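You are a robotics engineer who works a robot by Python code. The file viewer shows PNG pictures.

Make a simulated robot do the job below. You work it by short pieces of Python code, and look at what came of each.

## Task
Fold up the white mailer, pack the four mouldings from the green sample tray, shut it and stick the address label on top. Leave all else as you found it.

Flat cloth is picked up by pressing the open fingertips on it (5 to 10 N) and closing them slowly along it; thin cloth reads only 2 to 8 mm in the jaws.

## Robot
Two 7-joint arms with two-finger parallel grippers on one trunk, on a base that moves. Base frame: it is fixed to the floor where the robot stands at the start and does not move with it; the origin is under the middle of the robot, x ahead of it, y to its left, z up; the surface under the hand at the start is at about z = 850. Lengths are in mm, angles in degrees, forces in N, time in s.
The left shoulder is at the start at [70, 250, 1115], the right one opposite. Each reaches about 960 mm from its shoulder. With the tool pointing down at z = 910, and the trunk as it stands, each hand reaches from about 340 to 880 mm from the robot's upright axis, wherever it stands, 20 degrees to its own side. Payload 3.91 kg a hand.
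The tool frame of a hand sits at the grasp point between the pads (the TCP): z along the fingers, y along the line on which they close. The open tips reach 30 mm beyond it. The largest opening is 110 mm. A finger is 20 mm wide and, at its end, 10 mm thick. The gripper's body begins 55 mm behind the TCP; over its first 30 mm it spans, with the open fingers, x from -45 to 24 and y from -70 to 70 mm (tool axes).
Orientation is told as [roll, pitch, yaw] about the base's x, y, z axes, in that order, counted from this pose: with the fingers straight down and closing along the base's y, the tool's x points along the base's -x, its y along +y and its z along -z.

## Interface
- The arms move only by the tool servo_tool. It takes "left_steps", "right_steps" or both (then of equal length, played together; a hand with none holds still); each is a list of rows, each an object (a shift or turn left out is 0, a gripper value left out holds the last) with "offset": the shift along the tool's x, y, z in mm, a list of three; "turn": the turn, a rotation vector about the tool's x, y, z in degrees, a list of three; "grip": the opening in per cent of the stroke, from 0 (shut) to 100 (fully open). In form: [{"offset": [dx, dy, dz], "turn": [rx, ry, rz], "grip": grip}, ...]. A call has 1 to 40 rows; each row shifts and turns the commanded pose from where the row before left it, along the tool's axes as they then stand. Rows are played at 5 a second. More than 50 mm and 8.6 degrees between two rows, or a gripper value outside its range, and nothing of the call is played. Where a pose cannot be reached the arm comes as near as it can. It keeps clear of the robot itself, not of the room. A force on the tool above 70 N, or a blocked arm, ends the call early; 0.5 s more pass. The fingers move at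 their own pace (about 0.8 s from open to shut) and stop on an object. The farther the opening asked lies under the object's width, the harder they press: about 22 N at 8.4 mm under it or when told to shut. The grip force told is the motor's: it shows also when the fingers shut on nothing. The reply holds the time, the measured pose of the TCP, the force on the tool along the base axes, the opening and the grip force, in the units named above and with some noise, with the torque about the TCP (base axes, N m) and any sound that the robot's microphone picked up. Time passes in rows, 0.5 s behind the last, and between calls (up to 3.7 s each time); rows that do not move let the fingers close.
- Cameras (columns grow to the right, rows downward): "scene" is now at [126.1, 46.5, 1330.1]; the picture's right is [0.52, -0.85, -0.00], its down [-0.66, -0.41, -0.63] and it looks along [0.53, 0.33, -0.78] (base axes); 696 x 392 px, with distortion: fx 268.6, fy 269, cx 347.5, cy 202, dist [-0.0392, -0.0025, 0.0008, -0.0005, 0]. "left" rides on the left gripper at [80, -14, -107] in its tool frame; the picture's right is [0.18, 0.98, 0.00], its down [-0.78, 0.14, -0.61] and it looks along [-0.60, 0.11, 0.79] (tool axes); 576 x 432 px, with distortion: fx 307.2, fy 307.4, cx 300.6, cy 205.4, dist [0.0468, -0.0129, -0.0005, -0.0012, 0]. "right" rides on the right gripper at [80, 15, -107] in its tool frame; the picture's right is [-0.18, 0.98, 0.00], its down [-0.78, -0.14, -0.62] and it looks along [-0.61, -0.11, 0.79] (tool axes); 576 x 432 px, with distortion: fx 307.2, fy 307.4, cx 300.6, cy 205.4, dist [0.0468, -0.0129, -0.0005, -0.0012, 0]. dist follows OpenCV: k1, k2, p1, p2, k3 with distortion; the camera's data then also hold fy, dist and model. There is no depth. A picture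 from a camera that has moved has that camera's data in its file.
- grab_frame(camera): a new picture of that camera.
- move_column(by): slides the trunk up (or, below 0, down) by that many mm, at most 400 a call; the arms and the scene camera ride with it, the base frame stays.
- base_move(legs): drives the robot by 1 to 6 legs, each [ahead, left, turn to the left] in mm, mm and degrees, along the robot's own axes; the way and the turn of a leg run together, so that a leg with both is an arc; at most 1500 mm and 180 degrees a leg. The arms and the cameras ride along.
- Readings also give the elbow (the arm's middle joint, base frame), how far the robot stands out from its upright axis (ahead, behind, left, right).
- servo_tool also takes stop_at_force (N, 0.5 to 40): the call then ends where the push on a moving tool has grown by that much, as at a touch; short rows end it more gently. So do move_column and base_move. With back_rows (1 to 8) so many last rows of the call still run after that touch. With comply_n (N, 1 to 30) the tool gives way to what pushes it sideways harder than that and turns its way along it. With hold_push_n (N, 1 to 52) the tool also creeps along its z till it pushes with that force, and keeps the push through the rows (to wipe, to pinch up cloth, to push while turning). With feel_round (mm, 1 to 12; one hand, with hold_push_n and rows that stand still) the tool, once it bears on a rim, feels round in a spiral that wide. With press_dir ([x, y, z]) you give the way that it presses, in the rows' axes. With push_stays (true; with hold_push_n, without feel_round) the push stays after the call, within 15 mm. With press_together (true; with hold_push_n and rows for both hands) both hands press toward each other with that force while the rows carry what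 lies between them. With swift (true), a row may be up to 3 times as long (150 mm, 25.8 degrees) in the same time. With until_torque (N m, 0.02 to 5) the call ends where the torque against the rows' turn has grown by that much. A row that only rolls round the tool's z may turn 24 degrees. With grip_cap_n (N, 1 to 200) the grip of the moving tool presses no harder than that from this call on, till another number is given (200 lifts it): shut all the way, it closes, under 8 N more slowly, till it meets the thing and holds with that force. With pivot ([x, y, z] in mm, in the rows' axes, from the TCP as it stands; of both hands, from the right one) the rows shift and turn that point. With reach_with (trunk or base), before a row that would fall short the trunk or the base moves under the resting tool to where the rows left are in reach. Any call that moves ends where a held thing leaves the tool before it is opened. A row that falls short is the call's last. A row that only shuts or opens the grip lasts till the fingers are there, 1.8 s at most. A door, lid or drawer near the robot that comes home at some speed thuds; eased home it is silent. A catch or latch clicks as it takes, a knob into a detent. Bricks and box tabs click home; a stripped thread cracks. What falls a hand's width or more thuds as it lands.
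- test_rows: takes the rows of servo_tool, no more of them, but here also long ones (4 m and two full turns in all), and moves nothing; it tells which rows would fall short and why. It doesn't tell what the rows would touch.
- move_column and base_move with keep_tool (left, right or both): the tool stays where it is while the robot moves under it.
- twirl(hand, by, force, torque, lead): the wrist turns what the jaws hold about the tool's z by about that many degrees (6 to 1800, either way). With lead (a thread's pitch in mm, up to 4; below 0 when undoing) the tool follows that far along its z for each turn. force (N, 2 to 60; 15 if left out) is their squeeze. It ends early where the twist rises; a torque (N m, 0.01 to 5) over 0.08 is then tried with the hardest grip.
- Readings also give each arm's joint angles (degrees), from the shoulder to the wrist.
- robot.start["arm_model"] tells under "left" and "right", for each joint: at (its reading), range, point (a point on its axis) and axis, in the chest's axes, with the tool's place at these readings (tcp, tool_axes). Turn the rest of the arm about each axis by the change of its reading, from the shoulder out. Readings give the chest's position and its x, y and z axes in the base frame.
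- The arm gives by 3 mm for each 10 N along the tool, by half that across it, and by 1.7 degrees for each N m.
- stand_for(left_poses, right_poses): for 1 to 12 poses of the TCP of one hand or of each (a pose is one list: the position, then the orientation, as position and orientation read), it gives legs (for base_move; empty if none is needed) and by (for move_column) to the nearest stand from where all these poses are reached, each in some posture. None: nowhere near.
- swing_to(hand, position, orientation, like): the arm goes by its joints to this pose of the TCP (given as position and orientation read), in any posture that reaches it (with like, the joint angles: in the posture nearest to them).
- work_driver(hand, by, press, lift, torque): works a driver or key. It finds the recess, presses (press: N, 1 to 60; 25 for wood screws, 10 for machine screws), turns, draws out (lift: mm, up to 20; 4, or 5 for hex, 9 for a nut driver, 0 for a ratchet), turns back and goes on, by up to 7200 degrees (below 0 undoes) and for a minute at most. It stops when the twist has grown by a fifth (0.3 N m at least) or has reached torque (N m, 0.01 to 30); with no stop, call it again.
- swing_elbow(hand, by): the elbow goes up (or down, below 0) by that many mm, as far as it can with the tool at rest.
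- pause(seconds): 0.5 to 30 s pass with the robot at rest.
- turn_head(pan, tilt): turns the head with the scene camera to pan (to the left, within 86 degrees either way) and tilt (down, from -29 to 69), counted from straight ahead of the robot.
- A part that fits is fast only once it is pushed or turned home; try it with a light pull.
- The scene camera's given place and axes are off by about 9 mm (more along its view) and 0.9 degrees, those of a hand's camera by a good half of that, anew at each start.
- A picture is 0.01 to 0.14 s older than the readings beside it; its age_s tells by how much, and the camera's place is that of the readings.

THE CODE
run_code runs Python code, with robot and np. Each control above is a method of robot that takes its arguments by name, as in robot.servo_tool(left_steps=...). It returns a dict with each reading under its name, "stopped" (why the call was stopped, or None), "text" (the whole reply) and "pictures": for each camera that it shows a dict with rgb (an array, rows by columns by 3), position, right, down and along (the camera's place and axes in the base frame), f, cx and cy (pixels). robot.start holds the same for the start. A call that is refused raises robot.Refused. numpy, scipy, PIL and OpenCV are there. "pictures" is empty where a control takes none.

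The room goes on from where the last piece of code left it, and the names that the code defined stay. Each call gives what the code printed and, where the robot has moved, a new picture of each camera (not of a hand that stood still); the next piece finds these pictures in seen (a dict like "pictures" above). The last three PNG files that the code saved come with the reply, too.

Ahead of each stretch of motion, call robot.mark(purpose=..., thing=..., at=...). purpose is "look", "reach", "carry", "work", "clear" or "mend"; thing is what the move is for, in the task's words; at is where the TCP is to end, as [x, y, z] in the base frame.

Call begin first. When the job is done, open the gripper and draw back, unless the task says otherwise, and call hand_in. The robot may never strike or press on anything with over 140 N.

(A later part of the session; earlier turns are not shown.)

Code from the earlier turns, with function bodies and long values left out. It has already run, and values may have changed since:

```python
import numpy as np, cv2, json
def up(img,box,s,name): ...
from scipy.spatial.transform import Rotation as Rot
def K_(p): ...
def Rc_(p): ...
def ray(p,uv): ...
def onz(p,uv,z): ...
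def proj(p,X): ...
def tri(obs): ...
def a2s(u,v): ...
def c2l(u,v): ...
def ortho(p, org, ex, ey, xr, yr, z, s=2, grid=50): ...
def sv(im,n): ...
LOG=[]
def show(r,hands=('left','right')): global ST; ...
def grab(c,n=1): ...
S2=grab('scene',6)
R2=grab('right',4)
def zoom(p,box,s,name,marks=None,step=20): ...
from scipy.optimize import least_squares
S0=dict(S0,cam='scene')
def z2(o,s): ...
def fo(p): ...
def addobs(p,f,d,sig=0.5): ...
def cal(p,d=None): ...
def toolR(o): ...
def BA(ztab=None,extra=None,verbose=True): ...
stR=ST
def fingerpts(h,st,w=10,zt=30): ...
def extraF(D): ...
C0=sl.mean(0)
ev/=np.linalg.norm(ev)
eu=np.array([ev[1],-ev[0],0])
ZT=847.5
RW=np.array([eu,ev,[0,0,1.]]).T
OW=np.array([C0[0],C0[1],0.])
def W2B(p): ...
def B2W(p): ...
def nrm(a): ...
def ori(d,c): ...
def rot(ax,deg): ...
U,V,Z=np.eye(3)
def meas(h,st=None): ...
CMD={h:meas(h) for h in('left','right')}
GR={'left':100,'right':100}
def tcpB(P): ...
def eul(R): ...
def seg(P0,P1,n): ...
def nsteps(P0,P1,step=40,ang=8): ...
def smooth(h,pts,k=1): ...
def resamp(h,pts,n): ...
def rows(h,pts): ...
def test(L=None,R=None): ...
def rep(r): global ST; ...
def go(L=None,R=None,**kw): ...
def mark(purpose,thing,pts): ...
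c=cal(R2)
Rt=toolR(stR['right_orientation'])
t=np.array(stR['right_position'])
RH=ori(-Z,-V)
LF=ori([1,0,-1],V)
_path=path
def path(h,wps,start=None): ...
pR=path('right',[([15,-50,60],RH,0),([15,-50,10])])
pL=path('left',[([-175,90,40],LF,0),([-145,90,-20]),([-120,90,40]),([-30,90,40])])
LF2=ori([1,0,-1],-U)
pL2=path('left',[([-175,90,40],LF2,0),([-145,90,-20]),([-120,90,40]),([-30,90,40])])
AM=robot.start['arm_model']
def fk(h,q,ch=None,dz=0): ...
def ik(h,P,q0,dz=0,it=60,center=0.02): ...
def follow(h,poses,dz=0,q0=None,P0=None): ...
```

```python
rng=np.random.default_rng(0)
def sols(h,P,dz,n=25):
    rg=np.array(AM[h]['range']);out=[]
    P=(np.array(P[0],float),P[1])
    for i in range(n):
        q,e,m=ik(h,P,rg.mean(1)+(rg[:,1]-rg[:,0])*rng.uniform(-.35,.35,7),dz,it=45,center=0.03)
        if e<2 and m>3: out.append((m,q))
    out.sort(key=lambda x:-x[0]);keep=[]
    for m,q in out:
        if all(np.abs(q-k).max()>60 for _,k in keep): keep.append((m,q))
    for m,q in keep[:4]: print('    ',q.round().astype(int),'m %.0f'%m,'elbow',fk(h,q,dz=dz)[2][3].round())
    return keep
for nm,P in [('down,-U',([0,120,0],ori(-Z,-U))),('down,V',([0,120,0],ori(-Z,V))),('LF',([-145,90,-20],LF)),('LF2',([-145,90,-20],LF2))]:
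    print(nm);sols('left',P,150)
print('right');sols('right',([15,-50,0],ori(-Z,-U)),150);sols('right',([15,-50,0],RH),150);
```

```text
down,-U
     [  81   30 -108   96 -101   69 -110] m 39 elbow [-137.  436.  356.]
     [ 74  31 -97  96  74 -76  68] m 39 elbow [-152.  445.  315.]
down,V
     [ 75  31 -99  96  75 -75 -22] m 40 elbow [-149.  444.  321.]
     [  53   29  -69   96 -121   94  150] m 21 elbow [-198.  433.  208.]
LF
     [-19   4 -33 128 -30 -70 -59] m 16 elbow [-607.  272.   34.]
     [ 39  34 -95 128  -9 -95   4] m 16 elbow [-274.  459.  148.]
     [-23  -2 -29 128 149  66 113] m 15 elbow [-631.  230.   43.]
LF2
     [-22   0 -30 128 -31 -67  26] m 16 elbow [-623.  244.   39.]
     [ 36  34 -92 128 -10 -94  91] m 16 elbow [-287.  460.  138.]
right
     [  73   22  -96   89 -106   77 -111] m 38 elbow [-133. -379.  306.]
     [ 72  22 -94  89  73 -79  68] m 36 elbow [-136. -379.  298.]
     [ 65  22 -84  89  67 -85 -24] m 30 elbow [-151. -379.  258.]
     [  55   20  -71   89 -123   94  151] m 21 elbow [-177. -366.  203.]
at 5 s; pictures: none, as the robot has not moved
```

```python
PRh=(np.array([15,-50,70.]),RH);PLf=(np.array([-200,90,10.]),LF)
qR,e,m=ik('right',PRh,[65,22,-84,89,67,-85,-24],130,center=0.01);print(qR,e,m)
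qL,e,m=ik('left',PLf,[39,34,-95,128,-9,-95,4],130,center=0.01);print(qL,e,m)
for h,q1 in(('right',qR),('left',qL)):
    q0=np.array(ST[h+'_joint angles'])
    for t in np.linspace(0,1,7):
        p,R,pts,ax=fk(h,q0+(q1-q0)*t,dz=130);print(h,p.round(),R[:,2],'elbow',pts[3].round(),'wrist',pts[5].round())
im=ortho(cal(S2),C0,eu,ev,(-190,-90),(-200,260),ZT,s=3.4,grid=20)
im2=ortho(cal(S0),C0,eu,ev,(-190,-90),(-200,260),ZT,s=3.4,grid=20)
sv(np.vstack([im,im2]),'a.png')
```

```text
[ 78.   23.7 -89.9  94.   78.7 -86.1 -19.9] 0.0017777781213894604 28.877275875676645
[  22.3   31.9  -82.3  138.   -19.1 -103.3  -11. ] 0.010409004839713049 5.958042305584485
right [ 13.   1. 413.] [ 0. -0. -1.] elbow [-106. -311.  473.] wrist [ 12.   1. 633.]
right [-43. 122. 412.] [-0.3  0.6 -0.8] elbow [-105. -325.  447.] wrist [ 27.  -4. 578.]
right [-40. 192. 481.] [-0.3  0.9 -0.2] elbow [-105. -338.  420.] wrist [ 36. -10. 521.]
right [ 63. 197. 503.] [0.1 1.  0.2] elbow [-108. -351.  394.] wrist [ 40. -18. 463.]
right [172. 147. 392.] [ 0.6  0.8 -0.1] elbow [-113. -364.  368.] wrist [ 38. -27. 405.]
right [161.  58. 199.] [ 0.6  0.4 -0.7] elbow [-120. -377.  343.] wrist [ 30. -38. 347.]
right [ 15. -50.  70.] [ 0.  0. -1.] elbow [-129. -390.  319.] wrist [ 15. -50. 290.]
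left [-132.  544.  375.] [ 0.  0. -1.] elbow [-476.  643.  497.] wrist [-132.  544.  595.]
left [-142.  575.  227.] [-0.1  0.2 -1. ] elbow [-468.  655.  411.] wrist [-117.  541.  443.]
left [-153.  551.  101.] [-0.1  0.3 -0.9] elbow [-453.  648.  324.] wrist [-122.  483.  308.]
left [-156.  476.    7.] [-0.   0.4 -0.9] elbow [-433.  621.  244.] wrist [-149.  386.  208.]
left [-157.  363.  -43.] [ 0.2  0.4 -0.9] elbow [-407.  577.  173.] wrist [-199.  271.  153.]
left [-167.  225.  -42.] [ 0.5  0.3 -0.8] elbow [-380.  519.  115.] wrist [-270.  166.  143.]
left [-200.   90.   10.] [ 0.7 -0.  -0.7] elbow [-353.  449.   74.] wrist [-356.   90.  165.]
at 5 s; pictures: a.png
```

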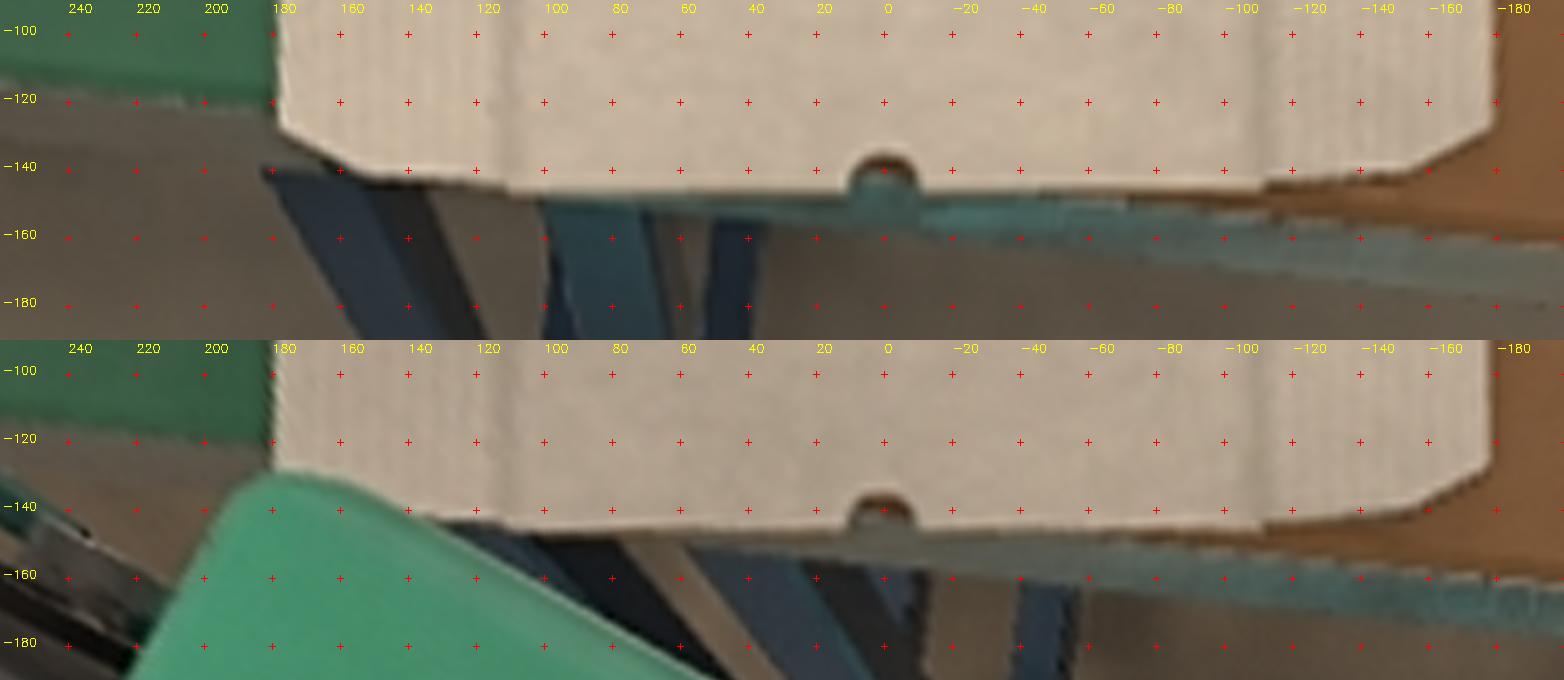

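```python
def tilt(deg,toward): # fingers leaning from straight down toward a horizontal direction
    return np.sin(np.radians(deg))*nrm(toward)-np.cos(np.radians(deg))*Z
LF=ori(tilt(35,U),V)
PRh=(np.array([15,-50,70.]),RH);PLf=(np.array([-165,100,70.]),LF)
qR,e,m=ik('right',PRh,[70,22,-88,89,70,-82,-24],150,center=0.005);print(qR,e,m)
qL,e,m=ik('left',PLf,[45,34,-100,125,10,-85,0],150,center=0.005);print(qL,e,m)
for t in np.linspace(0,1,7):
    q0=np.array(ST['left_joint angles']);p,R,pts,ax=fk('left',q0+(qL-q0)*t,dz=150);print(p.round(),R[:,2],'elbow',pts[3].round())
def sync():
    for h in CMD: CMD[h]=meas(h)
def swing(h,P,like=None):
    kw={} if like is None else dict(like=[float(x) for x in like])
    r=robot.swing_to(hand=h,position=[float(x) for x in tcpB(P)],orientation=[float(x) for x in eul(P[1])],**kw)
    CMD[h]=P;rep(r);return r
mark('reach','white mailer',[PRh])
r=robot.move_column(by=150);rep(r);sync()
swing('right',PRh,qR);
```

```text
[ 75.5  23.5 -89.4  93.1  76.5 -85.6 -20.4] 0.0008099937316978123 29.42232126863243
[  55.    33.9  -94.6  140.    18.  -104.4    8.9] 0.005268192648594915 3.9688813020087252
[-132.  544.  395.] [ 0.  0. -1.] elbow [-476.  643.  517.]
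[-142.  554.  268.] [-0.1  0.1 -1. ] elbow [-470.  655.  434.]
[-142.  509.  160.] [-0.1  0.1 -1. ] elbow [-442.  648.  355.]
[-133.  424.   86.] [-0.1  0.2 -1. ] elbow [-395.  623.  288.]
[-126.  315.   50.] [ 0.1  0.3 -1. ] elbow [-335.  581.  242.]
[-134.  202.   48.] [ 0.4  0.2 -0.9] elbow [-270.  526.  218.]
[-165.  100.   70.] [ 0.6 -0.  -0.8] elbow [-208.  460.  218.]
t 7.8 stopped: None
  left tip [-127.8  547.7  391.1] err [  0.3   1.2 147.7] 0.0deg F [-0.2 -0.5 -0.5] gap 109.9 gf 0.1 q [   5  104   14  105  108 -104   19]
  right tip [ 17.7   3.9 431.3] err [  2.    0.9 149.3] 0.1deg F [-0.3 -0.4  0.8] gap 110.3 gf 0.0 q [ 100   12  -68   82  -83  115 -107]
t 13.9 stopped: None
  left tip [-127.2  546.2  392.2] err [ 0.6 -1.5  1.1] 0.0deg F [ 1.1 -0.1  0.3] gap 109.9 gf 0.1 q [   5  104   14  105  109 -104   19]
  right tip [ 14.5 -49.9  69.9] err [-0.5  0.1 -0.1] 0.1deg F [-0.4 -0.3 -0.8] gap 110.3 gf 0.0 q [ 74  24 -87  94  75 -87 -20]
at 14 s; pictures: scene, right, left
```

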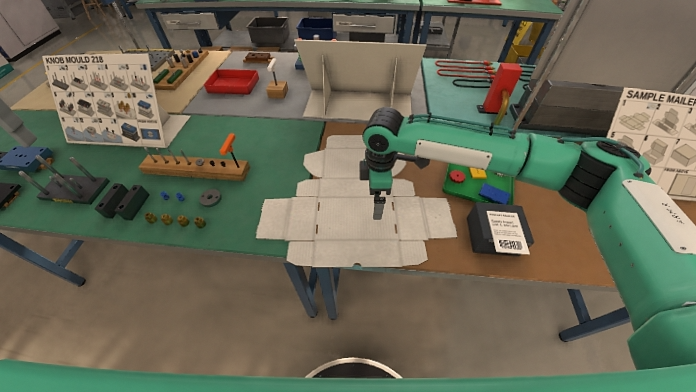

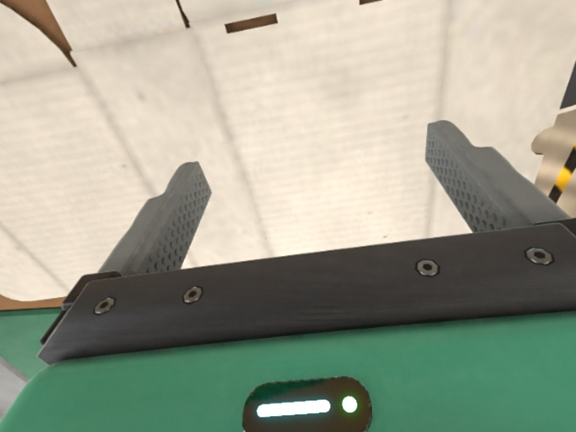

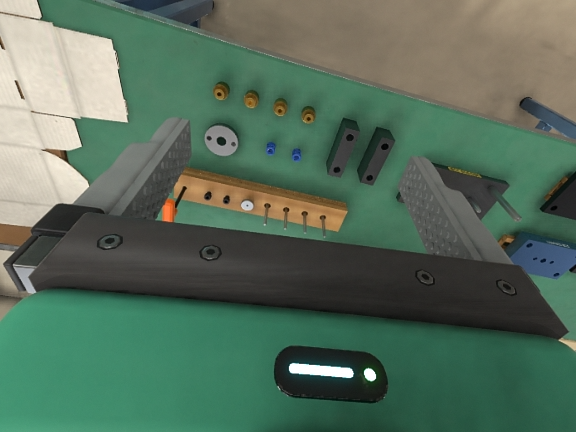

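```python
S3=grab('scene',6);R3=grab('right',3);L3=grab('left',3)
PLf=(np.array([-160,110,65.]),LF)
qL,e,m=ik('left',PLf,qL,150-150,center=0.005);print(qL,e,m)
mark('reach','white mailer front wall',[PLf])
swing('left',PLf,qL)
zoom(S3,(600,80,696,205),9,'a.png')
```

```text
[  57.3   35.8  -97.4  139.8   18.3 -101.5   10.4] 0.0044919922094579035 4.2028420038214165
t 17.6 stopped: None
  left tip [-157.7  111.6   64.6] err [ 2.3  1.6 -0.4] 0.2deg F [-0.6 -0.3 -0.7] gap 109.9 gf 0.1 q [  56   36  -96  140   17 -102    9]
  right tip [ 14.6 -50.4  69.7] err [-0.4 -0.4 -0.3] 0.2deg F [-0.8 -0.6 -0.7] gap 110.3 gf 0.1 q [ 74  24 -87  94  75 -87 -20]
at 18 s; pictures: scene, left, a.png
```

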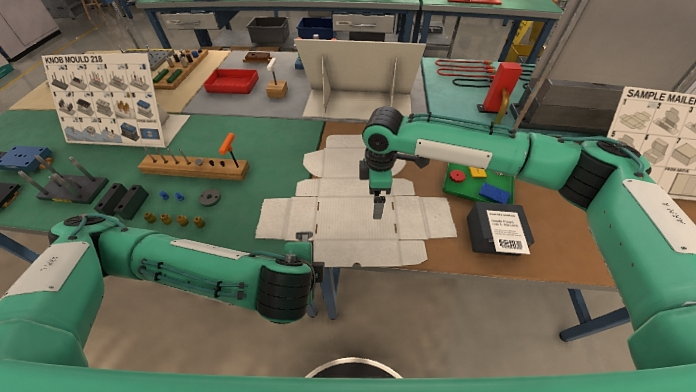

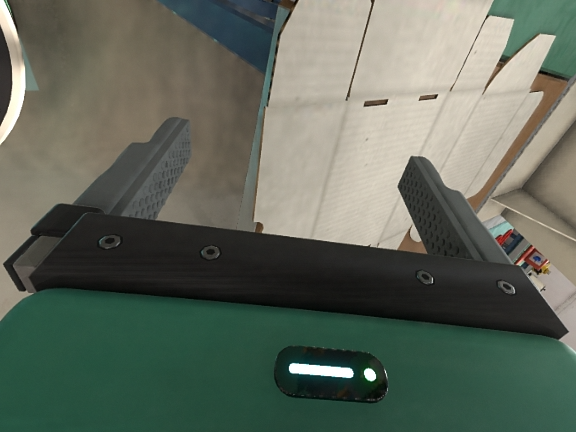

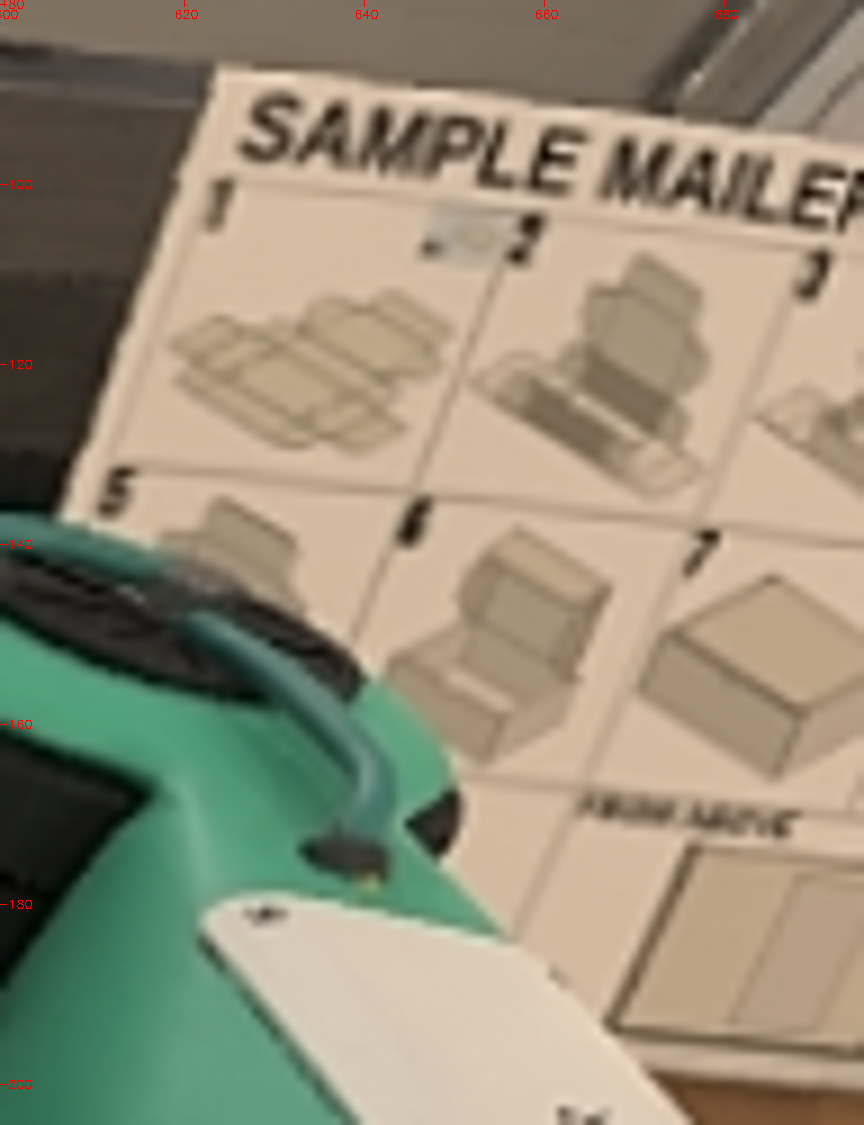

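```python
L4=grab('left',3)
nL=np.cross(LF[:,2],LF[:,0]);nL=nL if nL[0]>0 else -nL
dL=LF[:,2]
def Kfront(th):
    t=np.radians(th);rad=np.array([-np.cos(t),0,np.sin(t)]);out=np.array([-np.sin(t),0,-np.cos(t)]);H=np.array([-71.5,90,1.2])
    K=H+76*rad+1.2*out+17*dL if th<55 else H+59*rad+1.2*out
    return K-9.5*nL
pL=path('left',[([-172,100,30],None,0,15),(Kfront(0)+[-14,0,-2],None,0,20),(Kfront(0)+[-2,0,-5],None,0,15)])
pR=path('right',[([15,-50,12],None,0,15),([15,-50,8],None,0,2)])
print(pL[-1][0]);test(L=pL,R=pR)
mark('reach','white mailer front wall',pL)
go(L=pL,R=pR)
mark('work','white mailer floor (hold down)',pR)
r=go(R=path('right',[(None,None,None,None,6)]),hold_push_n=15,push_stays=True)
```

```text
[-147.5   90.   -24.4]
7 every row is in reach
t 20.2 stopped: None
  left tip [-146.8   90.3  -25.4] err [ 0.7  0.3 -1. ] 0.2deg F [0.1 0.  0.9] gap 0.2 gf 17.7 q [  50   33 -101  128    9  -93   10]
  right tip [ 15.9 -49.6   8.2] err [0.9 0.4 0.2] 0.2deg F [-0.1 -0.5 -0.3] gap 0.2 gf 16.9 q [ 69  23 -90  90  70 -83 -22]
  > left joints allow a turn about the tool's z of: [230.0, -240.0]
  > right joints allow a turn about the tool's z of: [220.0, -150.0]
t 21.6 stopped: None
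  left tip [-147.9   90.7  -23.5] err [-0.4  0.7  0.9] 0.3deg F [-0.3 -0.1  0.2] gap 0.2 gf 17.5 q [  50   33 -101  128    9  -93   10]
  right tip [ 14.9 -51.    5.4] err [-0.1 -1.  -2.6] 0.3deg F [-2.1 -3.8 15. ] gap 0.2 gf 17.3 q [ 69  23 -90  90  70 -82 -22]
  > left_mean force: [-0.05, 0.27, 0.18]
  > right_mean force: [-0.49, -2.96, 13.43]
  > right_still pressing with: 15
  > right joints allow a turn about the tool's z of: [230.0, -150.0]
at 22 s; pictures: scene, right, left
```

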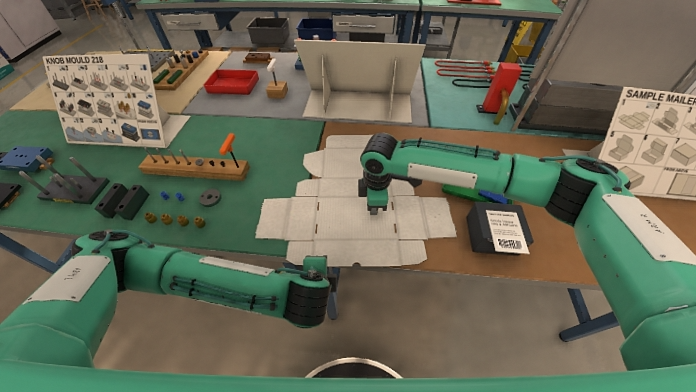

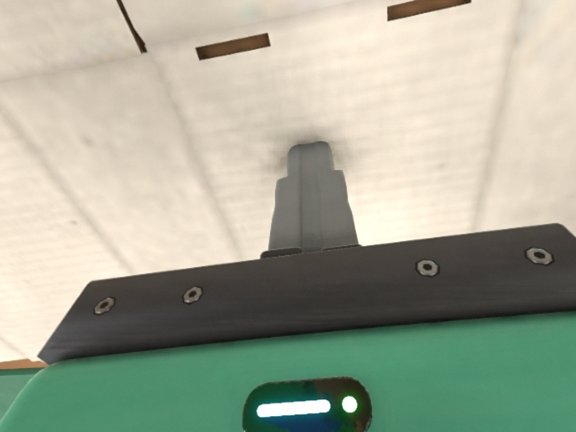

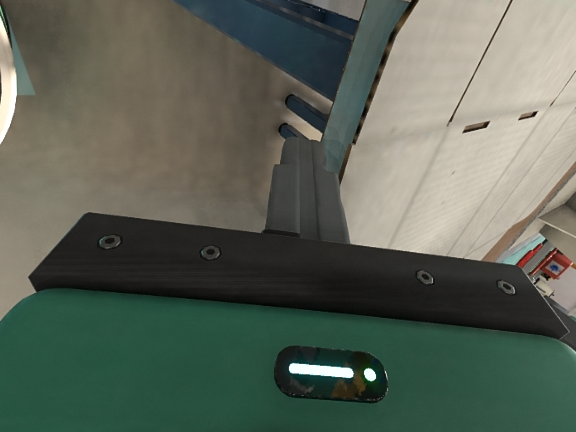

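```python
R5=grab('right',3);L5=grab('left',3)
stL5=ST
ims=[zoom(R5,(100,0,480,70),4,None),zoom(R3,(30,0,410,70),4,None)]
sv(np.vstack(ims),'a.png')
zoom(L4,(250,0,576,240),4,'b.png');zoom(L3,(0,0,150,240),5,'c.png')
```

```text
at 22 s; pictures: a.png, b.png, c.png
```

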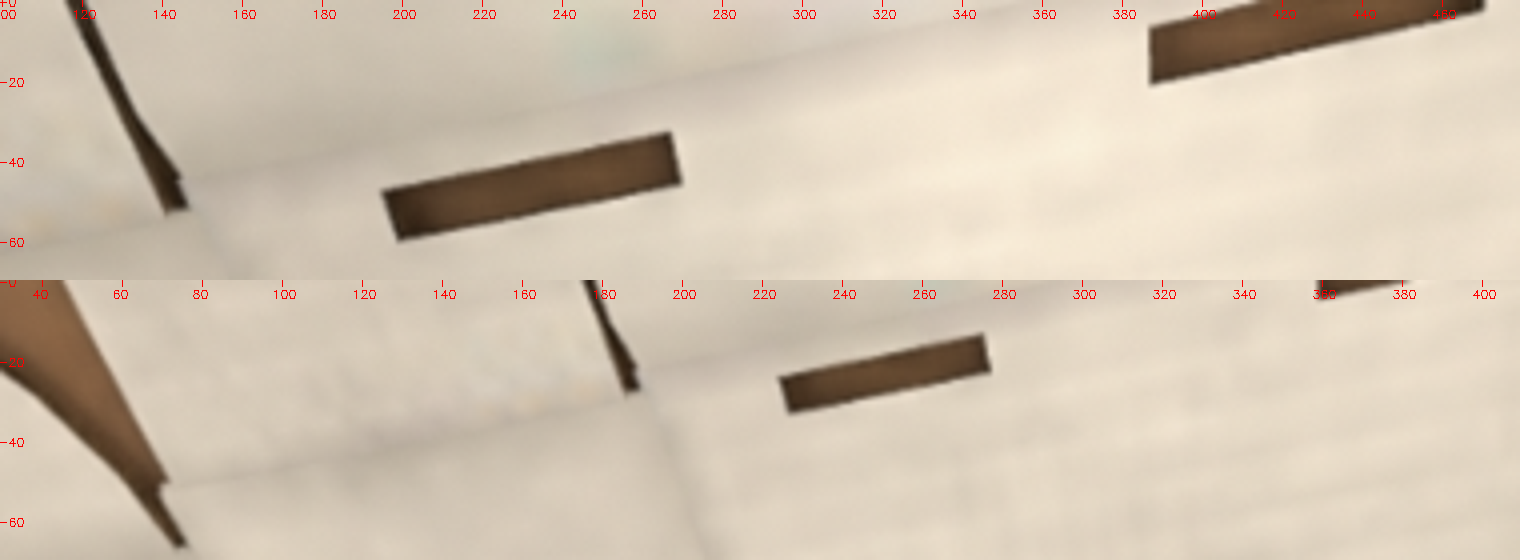

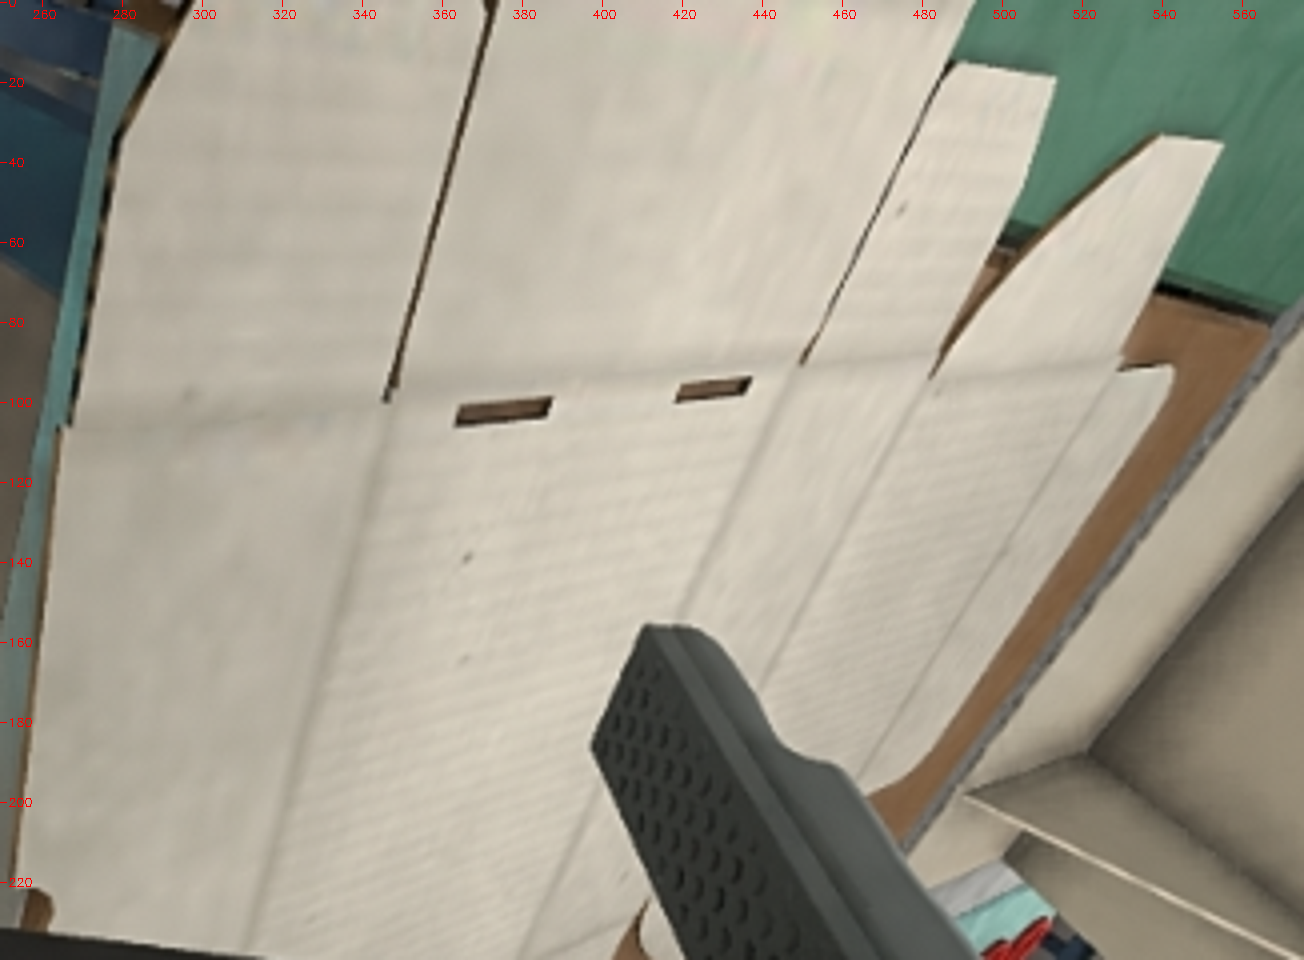

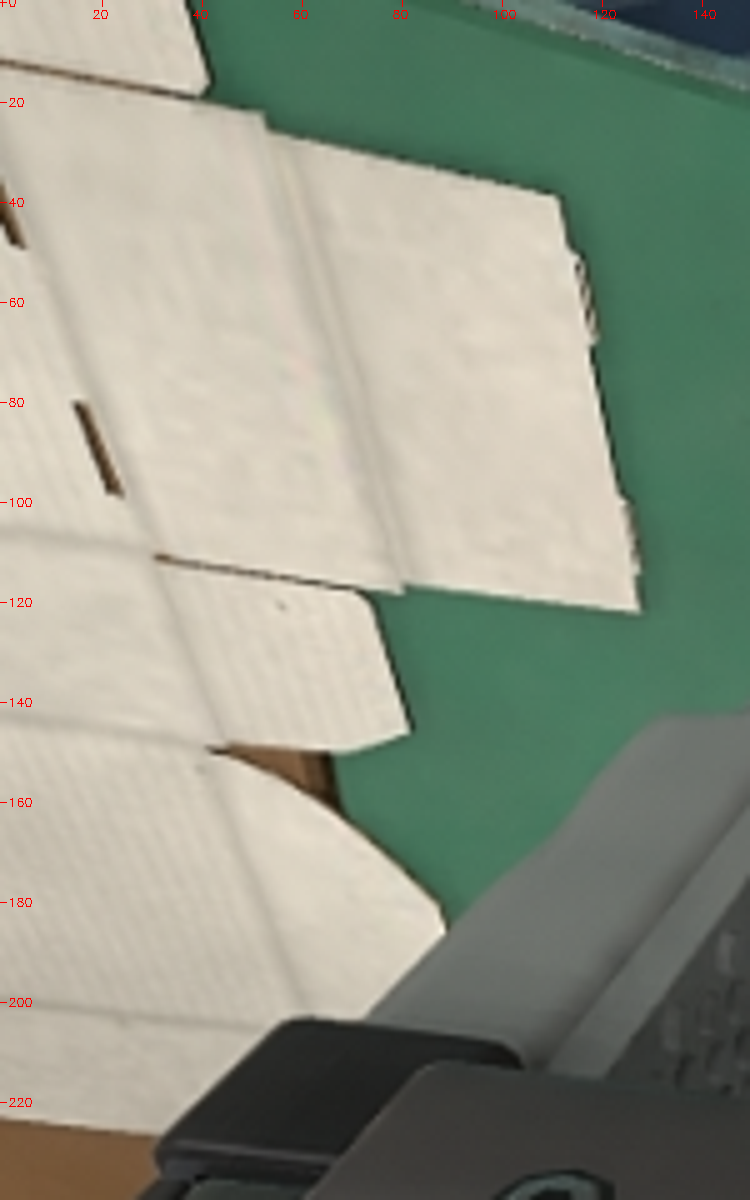

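```python
addobs(R5,z2((100,0),4),dict(sBRf=(390,216),sBRn=(676,158),sFRf=(1150,56)),1.0)
addobs(R3,z2((30,0),4),dict(sBRf=(784,395-280),sBRn=(987,353-280)),0.8)
addobs(L4,z2((250,0),4),dict(sFLn=(456,417),sFLf=(551,406),sBLn=(677,395),sBLf=(750,385),eBL=(1056,77),LD1=(1161,136),LD2=(1223,144),FWl=(62,427)),0.6)
addobs(L3,z2((0,0),5),dict(LOn=(263,113),LIn=(558,197),LIf=(640,611),LOf=(404,594),sBLn=(80,402),sBLf=(117,494),sFLf=(19,247),eBL=(410,733)))
PT,zb=BA(ztab=852.6,extra=extraF)
sl=np.array([PT[k] for k in PT if k[0]=='s']);C1=sl.mean(0)
ev=(PT['LIf']+PT['LIn']+PT['LOf']+PT['LOn']-PT['RIf']-PT['RIn']-PT['ROf']-PT['ROn']);ev[2]=0;ev/=np.linalg.norm(ev);eu=np.array([ev[1],-ev[0],0])
print(C1,C0,np.degrees(np.arctan2(eu[1],eu[0])))
oldB={h:(W2B(CMD[h][0]),RW@CMD[h][1]) for h in CMD}
C0=C1;ZT=850.;RW=np.array([eu,ev,[0,0,1.]]).T; OW=np.array([C0[0],C0[1],0.])
for h in CMD: CMD[h]=(B2W(oldB[h][0]),RW.T@oldB[h][1])
for k,v in PT.items(): print(k,B2W(v),end='; ')
print(CMD)
sv(ortho(cal(R3),C0,eu,ev,(-90,180),(-140,-20),zb,s=4,grid=10),'a.png')
sv(ortho(cal(L3),C0,eu,ev,(-100,300),(80,290),zb,s=3,grid=10),'b.png')
```

```text
rms 0.5936017055659218 z 851.6126677166501
{'scene': [-10.69, 0.29, 5.28, -0.66, -0.7, -0.05], 'left': [-2.63, 3.79, -2.22, -0.18, 0.03, 0.57], 'right': [-6.82, 3.76, 4.84, 0.6, 0.07, -0.09]}
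[]
[413.9 381.9 851.6] [413.5 381.1 849.9] 29.180754428762366
FWl [-147.1  112.8    1.5]; FWr [-147.2 -110.6    1.6]; LD1 [208.7 168.2   1.7]; LD2 [257.1 167.8   1.7]; LIf [ 65.7 268.6   1.8]; LIn [-65.4 268.4   1.4]; LOf [ 73.5 189.4   1.5]; LOn [-73.4 189.5   1.5]; RD1 [ 208.7 -168.8    1.6]; RD2 [ 257.  -169.2    1.6]; RIf [  66.2 -269.     1.5]; RIn [ -65.2 -268.4    1.5]; ROf [  72.6 -189.9    1.5]; ROn [ -73.2 -189.8    1.6]; eBL [129.  177.7   1.6]; eBR [ 129.  -178.     1.7]; eFL [-128.   177.6    1.6]; eFR [-128.9 -177.5    1.6]; red [ 145.5 -318.3   13.2]; sBLf [ 52.7 107.1   1.7]; sBLn [ 23.1 106.8   1.6]; sBRf [  52.5 -107.2    1.6]; sBRn [  23.1 -107.1    1.5]; sFLf [-23.1 107.5   1.6]; sFLn [-52.4 107.5   1.5]; sFRf [ -23.  -107.3    1.6]; sFRn [ -52.9 -107.3    1.6]; white [ 178.1 -465.1   10.9]; {'left': (array([-148.2,   89.5,  -26.9]), array([[ 0. ,  0.8,  0.6],
       [ 1. , -0. , -0. ],
       [ 0. ,  0.6, -0.8]])), 'right': (array([ 14.2, -51.6,   2.9]), array([[-0., -1.,  0.],
       [-1.,  0., -0.],
       [ 0., -0., -1.]]))}
at 22 s; pictures: a.png, b.png
```

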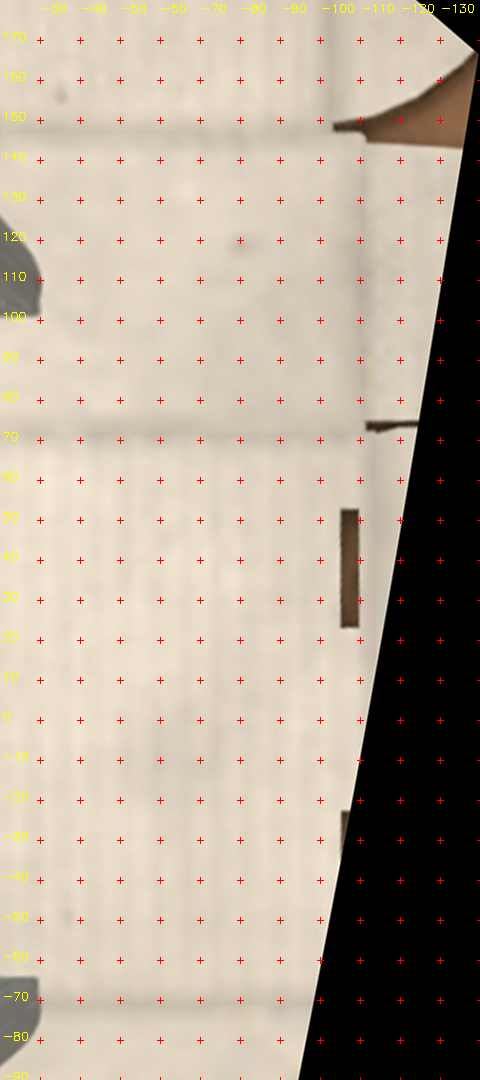

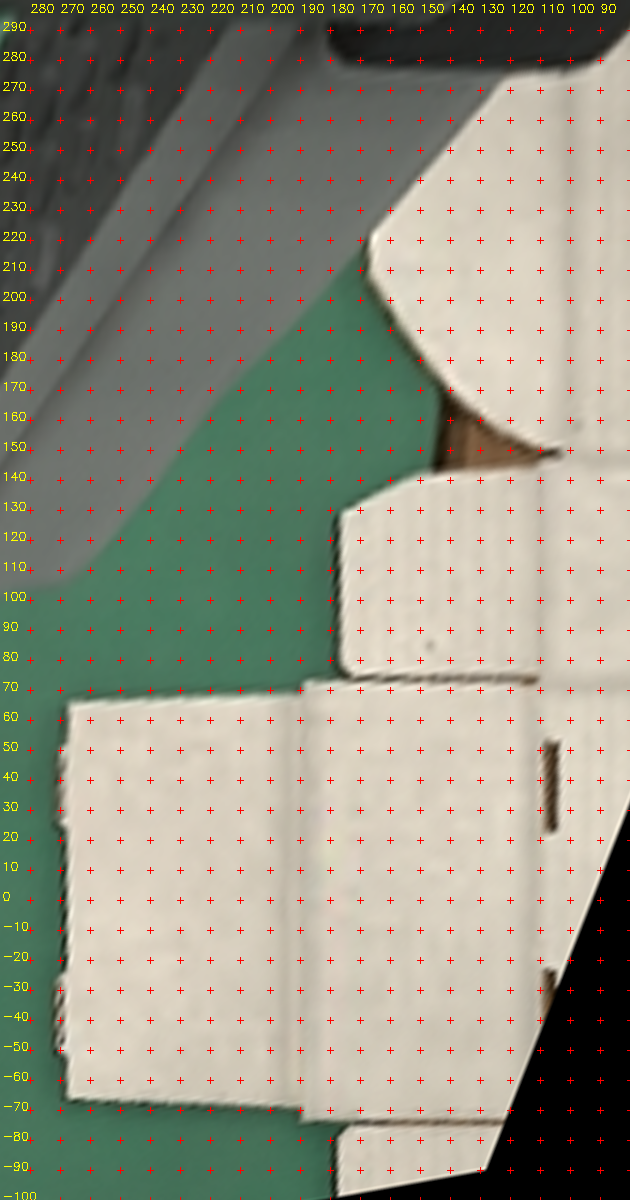

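```python
# folding model: panels as polygons in flat blank coordinates, hinges as (parent, point, axis)
def mir(P): return [(u,-v) for u,v in P]
ear=[(74.5,111.5),(74.5,174),(78,178),(129,178),(142,152),(144.5,111.5)]
dust=[(149,103),(151,115),(160,130),(182,150),(209,168.5),(257,168.5),(279,103)]
PAN={'base':(None,None,None,[(-71.5,-113),(-71.5,113),(71.5,113),(71.5,-113)]),
'F':('base',(-71.5,0),(0,1,0),[(-71.5,-111),(-71.5,111),(-147.3,111),(-147.3,-111)]),
'B':('base',(71.5,0),(0,-1,0),[(71.5,-111),(71.5,111),(146.7,111),(146.7,-111)]),
'eFL':('F',(0,110.8),(1,0,0),[(-u,v) for u,v in ear]),'eFR':('F',(0,-110.8),(-1,0,0),[(-u,-v) for u,v in ear]),
'eBL':('B',(0,110.8),(1,0,0),ear),'eBR':('B',(0,-110.8),(-1,0,0),mir(ear)),
'lid':('B',(146.7,0),(0,-1,0),[(146.7,-103),(146.7,103),(286.5,103),(286.5,-103)]),
'dL':('lid',(0,103),(1,0,0),dust),'dR':('lid',(0,-103),(-1,0,0),mir(dust)),
'tuck':('lid',(286.5,0),(0,-1,0),[(286.5,-98),(286.5,98),(335,98),(349,92),(355.5,78),(355.5,-78),(349,-92),(335,-98)])}
for s,nm in((1,'L'),(-1,'R')):
    f=lambda P:[(u,s*v) for u,v in P]
    PAN['O'+nm]=('base',(0,s*113),(s,0,0),f([(-73.2,113),(73.2,113),(73.2,189.6),(-73.2,189.6)]))
    PAN['S'+nm]=('O'+nm,(0,s*189.6),(s,0,0),f([(-69,189.6),(69,189.6),(69,195.5),(-69,195.5)]))
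    PAN['I'+nm]=('S'+nm,(0,s*195.5),(s,0,0),f([(-69,195.5),(69,195.5),(65.7,268.6),(51,268.6),(49,271.6),(26,271.6),(24,268.6),(-24,268.6),(-26,271.6),(-49,271.6),(-51,268.6),(-65.7,268.6)]))
ANG={k:0. for k in PAN};BOX=dict(u=0.,v=0.,yaw=0.);HZ=1.3
def xf(k,A=None,B=None):
    A=A or ANG;B=B or BOX
    if k=='base': return rot(Z,B['yaw']),np.array([B['u'],B['v'],B.get('z',0.)])
    par,pt,ax,_=PAN[k];R,t=xf(par,A,B);p=np.array([*pt,HZ]);Ri=rot(ax,A[k])
    return R@Ri,R@(p-Ri@p)+t
def bp(k,uv,z=HZ,A=None,B=None):
    R,t=xf(k,A,B);uv=np.array(uv,float);return np.c_[uv.reshape(-1,2),np.full(uv.size//2,z)].dot(R.T).reshape(uv.shape[:-1]+(3,))+t
def overlay(p,name,box=None,s=2,A=None,keys=None,pts=None):
    c=cal(p);h,w=p['rgb'].shape[:2];box=box or (0,0,w,h);im=zoom(p,box,s,None,step=40 if s<4 else 20)
    for i,k in enumerate(PAN if keys is None else keys):
        P=bp(k,PAN[k][3],A=A);P=np.vstack([P,P[:1]])
        Q=W2B(np.vstack([np.linspace(P[j],P[j+1],max(2,int(np.linalg.norm(P[j]-P[j+1])/3))) for j in range(len(P)-1)]))
        cc=(Q-c['position'])@Rc_(c);ok=(cc[:,2]>10)&(np.hypot(cc[:,0],cc[:,1])<1.6*cc[:,2])
        if ok.any():
            for u,v in proj(c,Q[ok]): cv2.circle(im,(int(round((u-box[0]+.5)*s-.5)),int(round((v-box[1]+.5)*s-.5))),1,[(255,0,0),(0,0,255),(255,0,255),(0,160,255)][list(PAN).index(k)%4],-1)
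    if pts is not None:
        for u,v in proj(c,W2B(pts)): cv2.drawMarker(im,(int((u-box[0]+.5)*s),int((v-box[1]+.5)*s)),(255,255,0),cv2.MARKER_CROSS,9,1)
    if name: sv(im,name)
    return im
pL=[(Kfront(t),LF,0) for t in np.r_[0:121:7.5]]
test(L=pL)
mark('work','white mailer front wall',pL)
r=go(L=pL,stop_at_force=12)
r=robot.pause(seconds=1);rep(r)
ANG['F']=120
```

```text
17 every row is in reach
t 28.0 stopped: None
  left tip [-50.5  90.9  51.1] err [0.3 0.9 3.7] 0.4deg F [-1.3  0.1  4.4] gap 0.2 gf 18.1 q [ 60  34 -90 124  24 -90   1]
  right tip [ 15.7 -50.9   3.3] err [1.5 0.6 0.4] 0.4deg F [ 0.4 -1.5 15. ] gap 0.2 gf 17.6 q [ 69  23 -90  90  70 -82 -22]
  > right_still pressing with: 15
  > left joints allow a turn about the tool's z of: [220.0, -240.0]
t 29.0 stopped: None
  left tip [-50.6  91.   51. ] err [0.2 1.  3.6] 0.4deg F [-1.   0.8  3.7] gap 0.2 gf 17.5 q [ 60  34 -90 124  24 -90   1]
  right tip [ 15.7 -50.9   3.3] err [1.5 0.6 0.4] 0.4deg F [ 0.3 -0.7 13.8] gap 0.2 gf 17.3 q [ 69  23 -90  90  70 -82 -22]
  > left_mean force: [-1.61, -1.08, 4.34]
  > right_mean force: [1.09, -1.02, 14.32]
  > right_still pressing with: 15
at 29 s; pictures: scene, left
```

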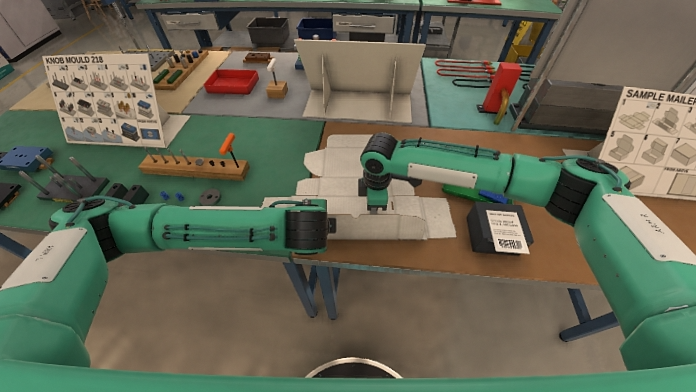

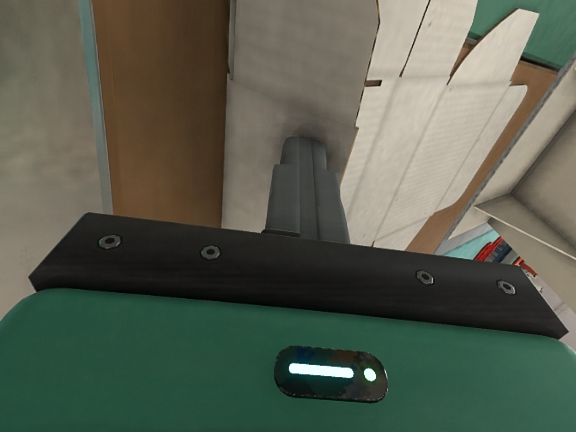

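```python
L6=grab('left',2);overlay(L6,'a.png',s=2)
pL=[(Kfront(t)+[0,v,0],LF,0) for t,v in [(112,0),(100,0),(88,0),(76,5),(64,25),(56,50),(50,65)]]
mark('reach','white mailer front left ear',pL)
r=go(L=pL)
```

```text
t 30.9 stopped: None
  left tip [-119.9  156.5   39.9] err [-0.6  1.5  0.7] 0.1deg F [0.2 0.8 0. ] gap 0.2 gf 17.7 q [ 56  46 -96 136  17 -90   4]
  right tip [ 15.7 -50.9   3.3] err [1.5 0.6 0.4] 0.4deg F [-0.  -2.1 14.2] gap 0.2 gf 18.2 q [ 69  23 -90  90  70 -82 -22]
  > right_still pressing with: 15
  > left joints allow a turn about the tool's z of: [220.0, -250.0]
at 31 s; pictures: scene, left, a.png
```

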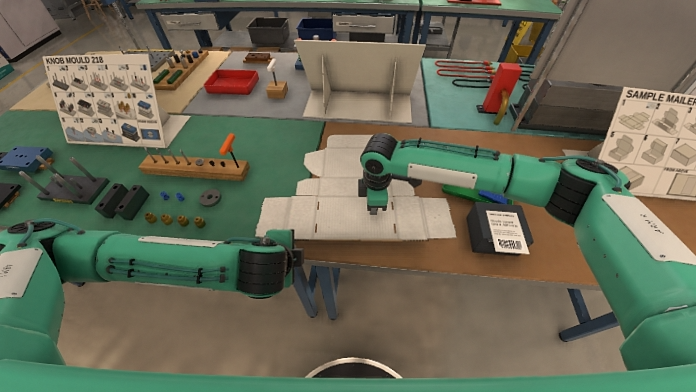

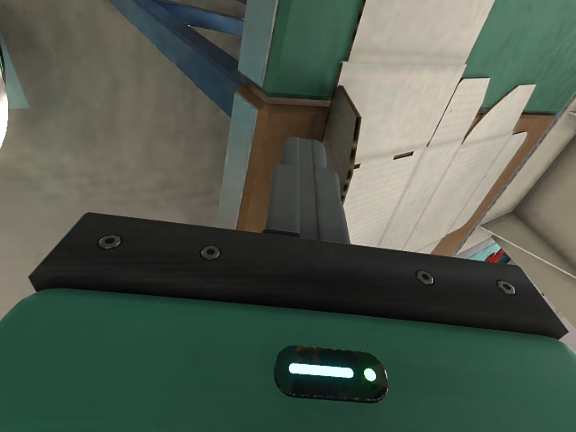

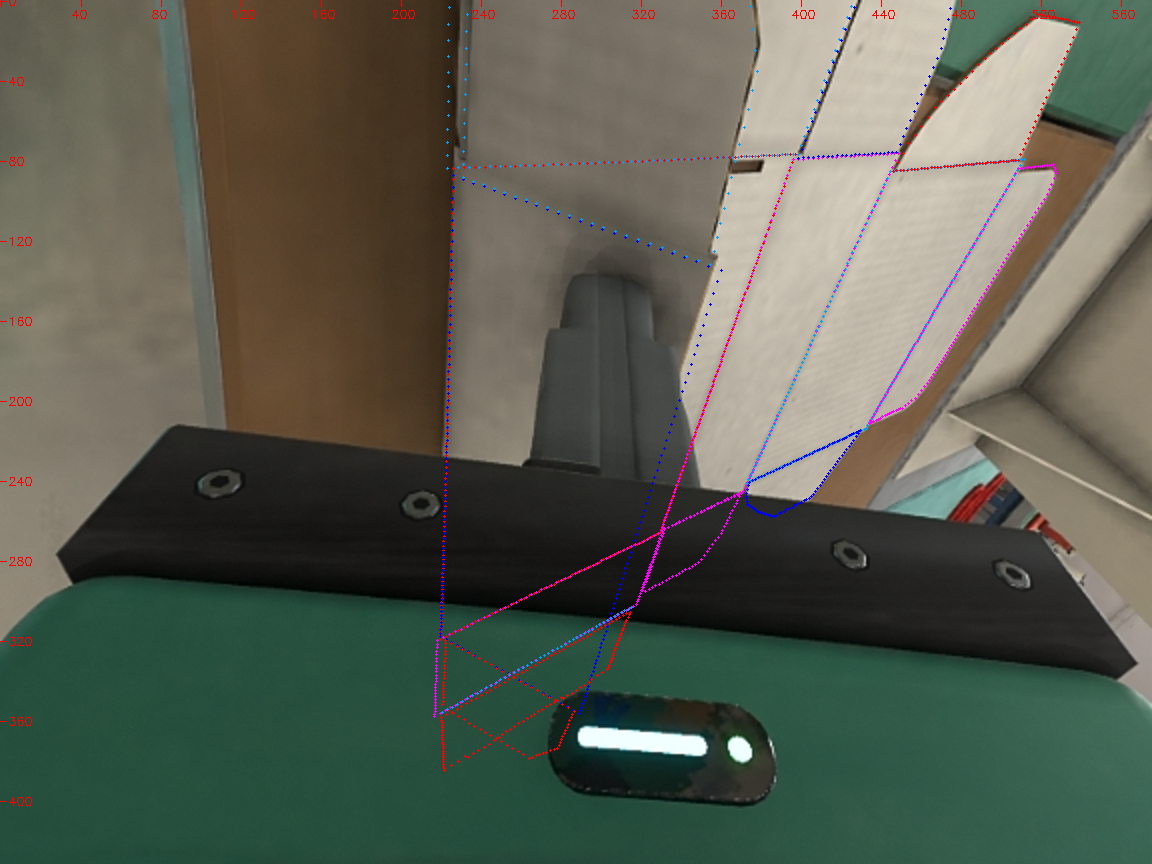

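```python
L7=grab('left',2)
def fitang(obs,keys,verbose=True):
    # obs: (picture, panel, flat (u,v), pixel[, z])
    def get(x):
        A=dict(ANG);B=dict(BOX)
        for k,val in zip(keys,x): (B if k in B else A)[k]=val
        return A,B
    def res(x):
        A,B=get(x);return np.concatenate([proj(cal(o[0]),W2B(bp(o[1],o[2],o[4] if len(o)>4 else HZ,A,B)))[0]-o[3] for o in obs])
    s=least_squares(res,[(BOX if k in BOX else ANG)[k] for k in keys]);A,B=get(s.x);ANG.update(A);BOX.update(B)
    if verbose: print(dict(zip(keys,s.x.round(1).tolist())),s.fun.round(1))
fitang([(L7,'eFL',(-129,178),(361,117))],['F'])
overlay(L7,'a.png',box=(280,40,440,240),s=5)
```

```text
{'F': 62.6} [-1.1 10.2]
at 31 s; pictures: a.png
```

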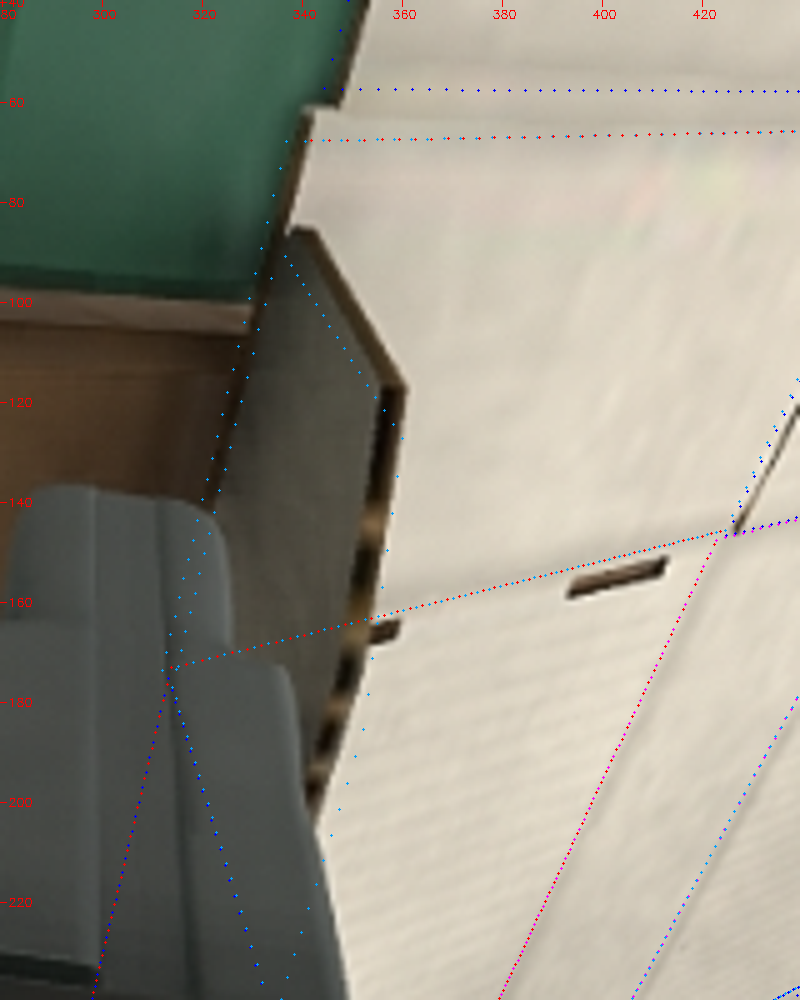

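```python
overlay(L7,'a.png',box=(280,0,576,240),s=4)
S7=grab('scene',4);R7=grab('right',2)
overlay(S7,'b.png',box=(250,125,470,275),s=6)
overlay(R7,'c.png',s=2)
print(B2W(cal(L7)['position']))
```

```text
[-214.1  236.2  146.1]
at 31 s; pictures: a.png, b.png, c.png
```

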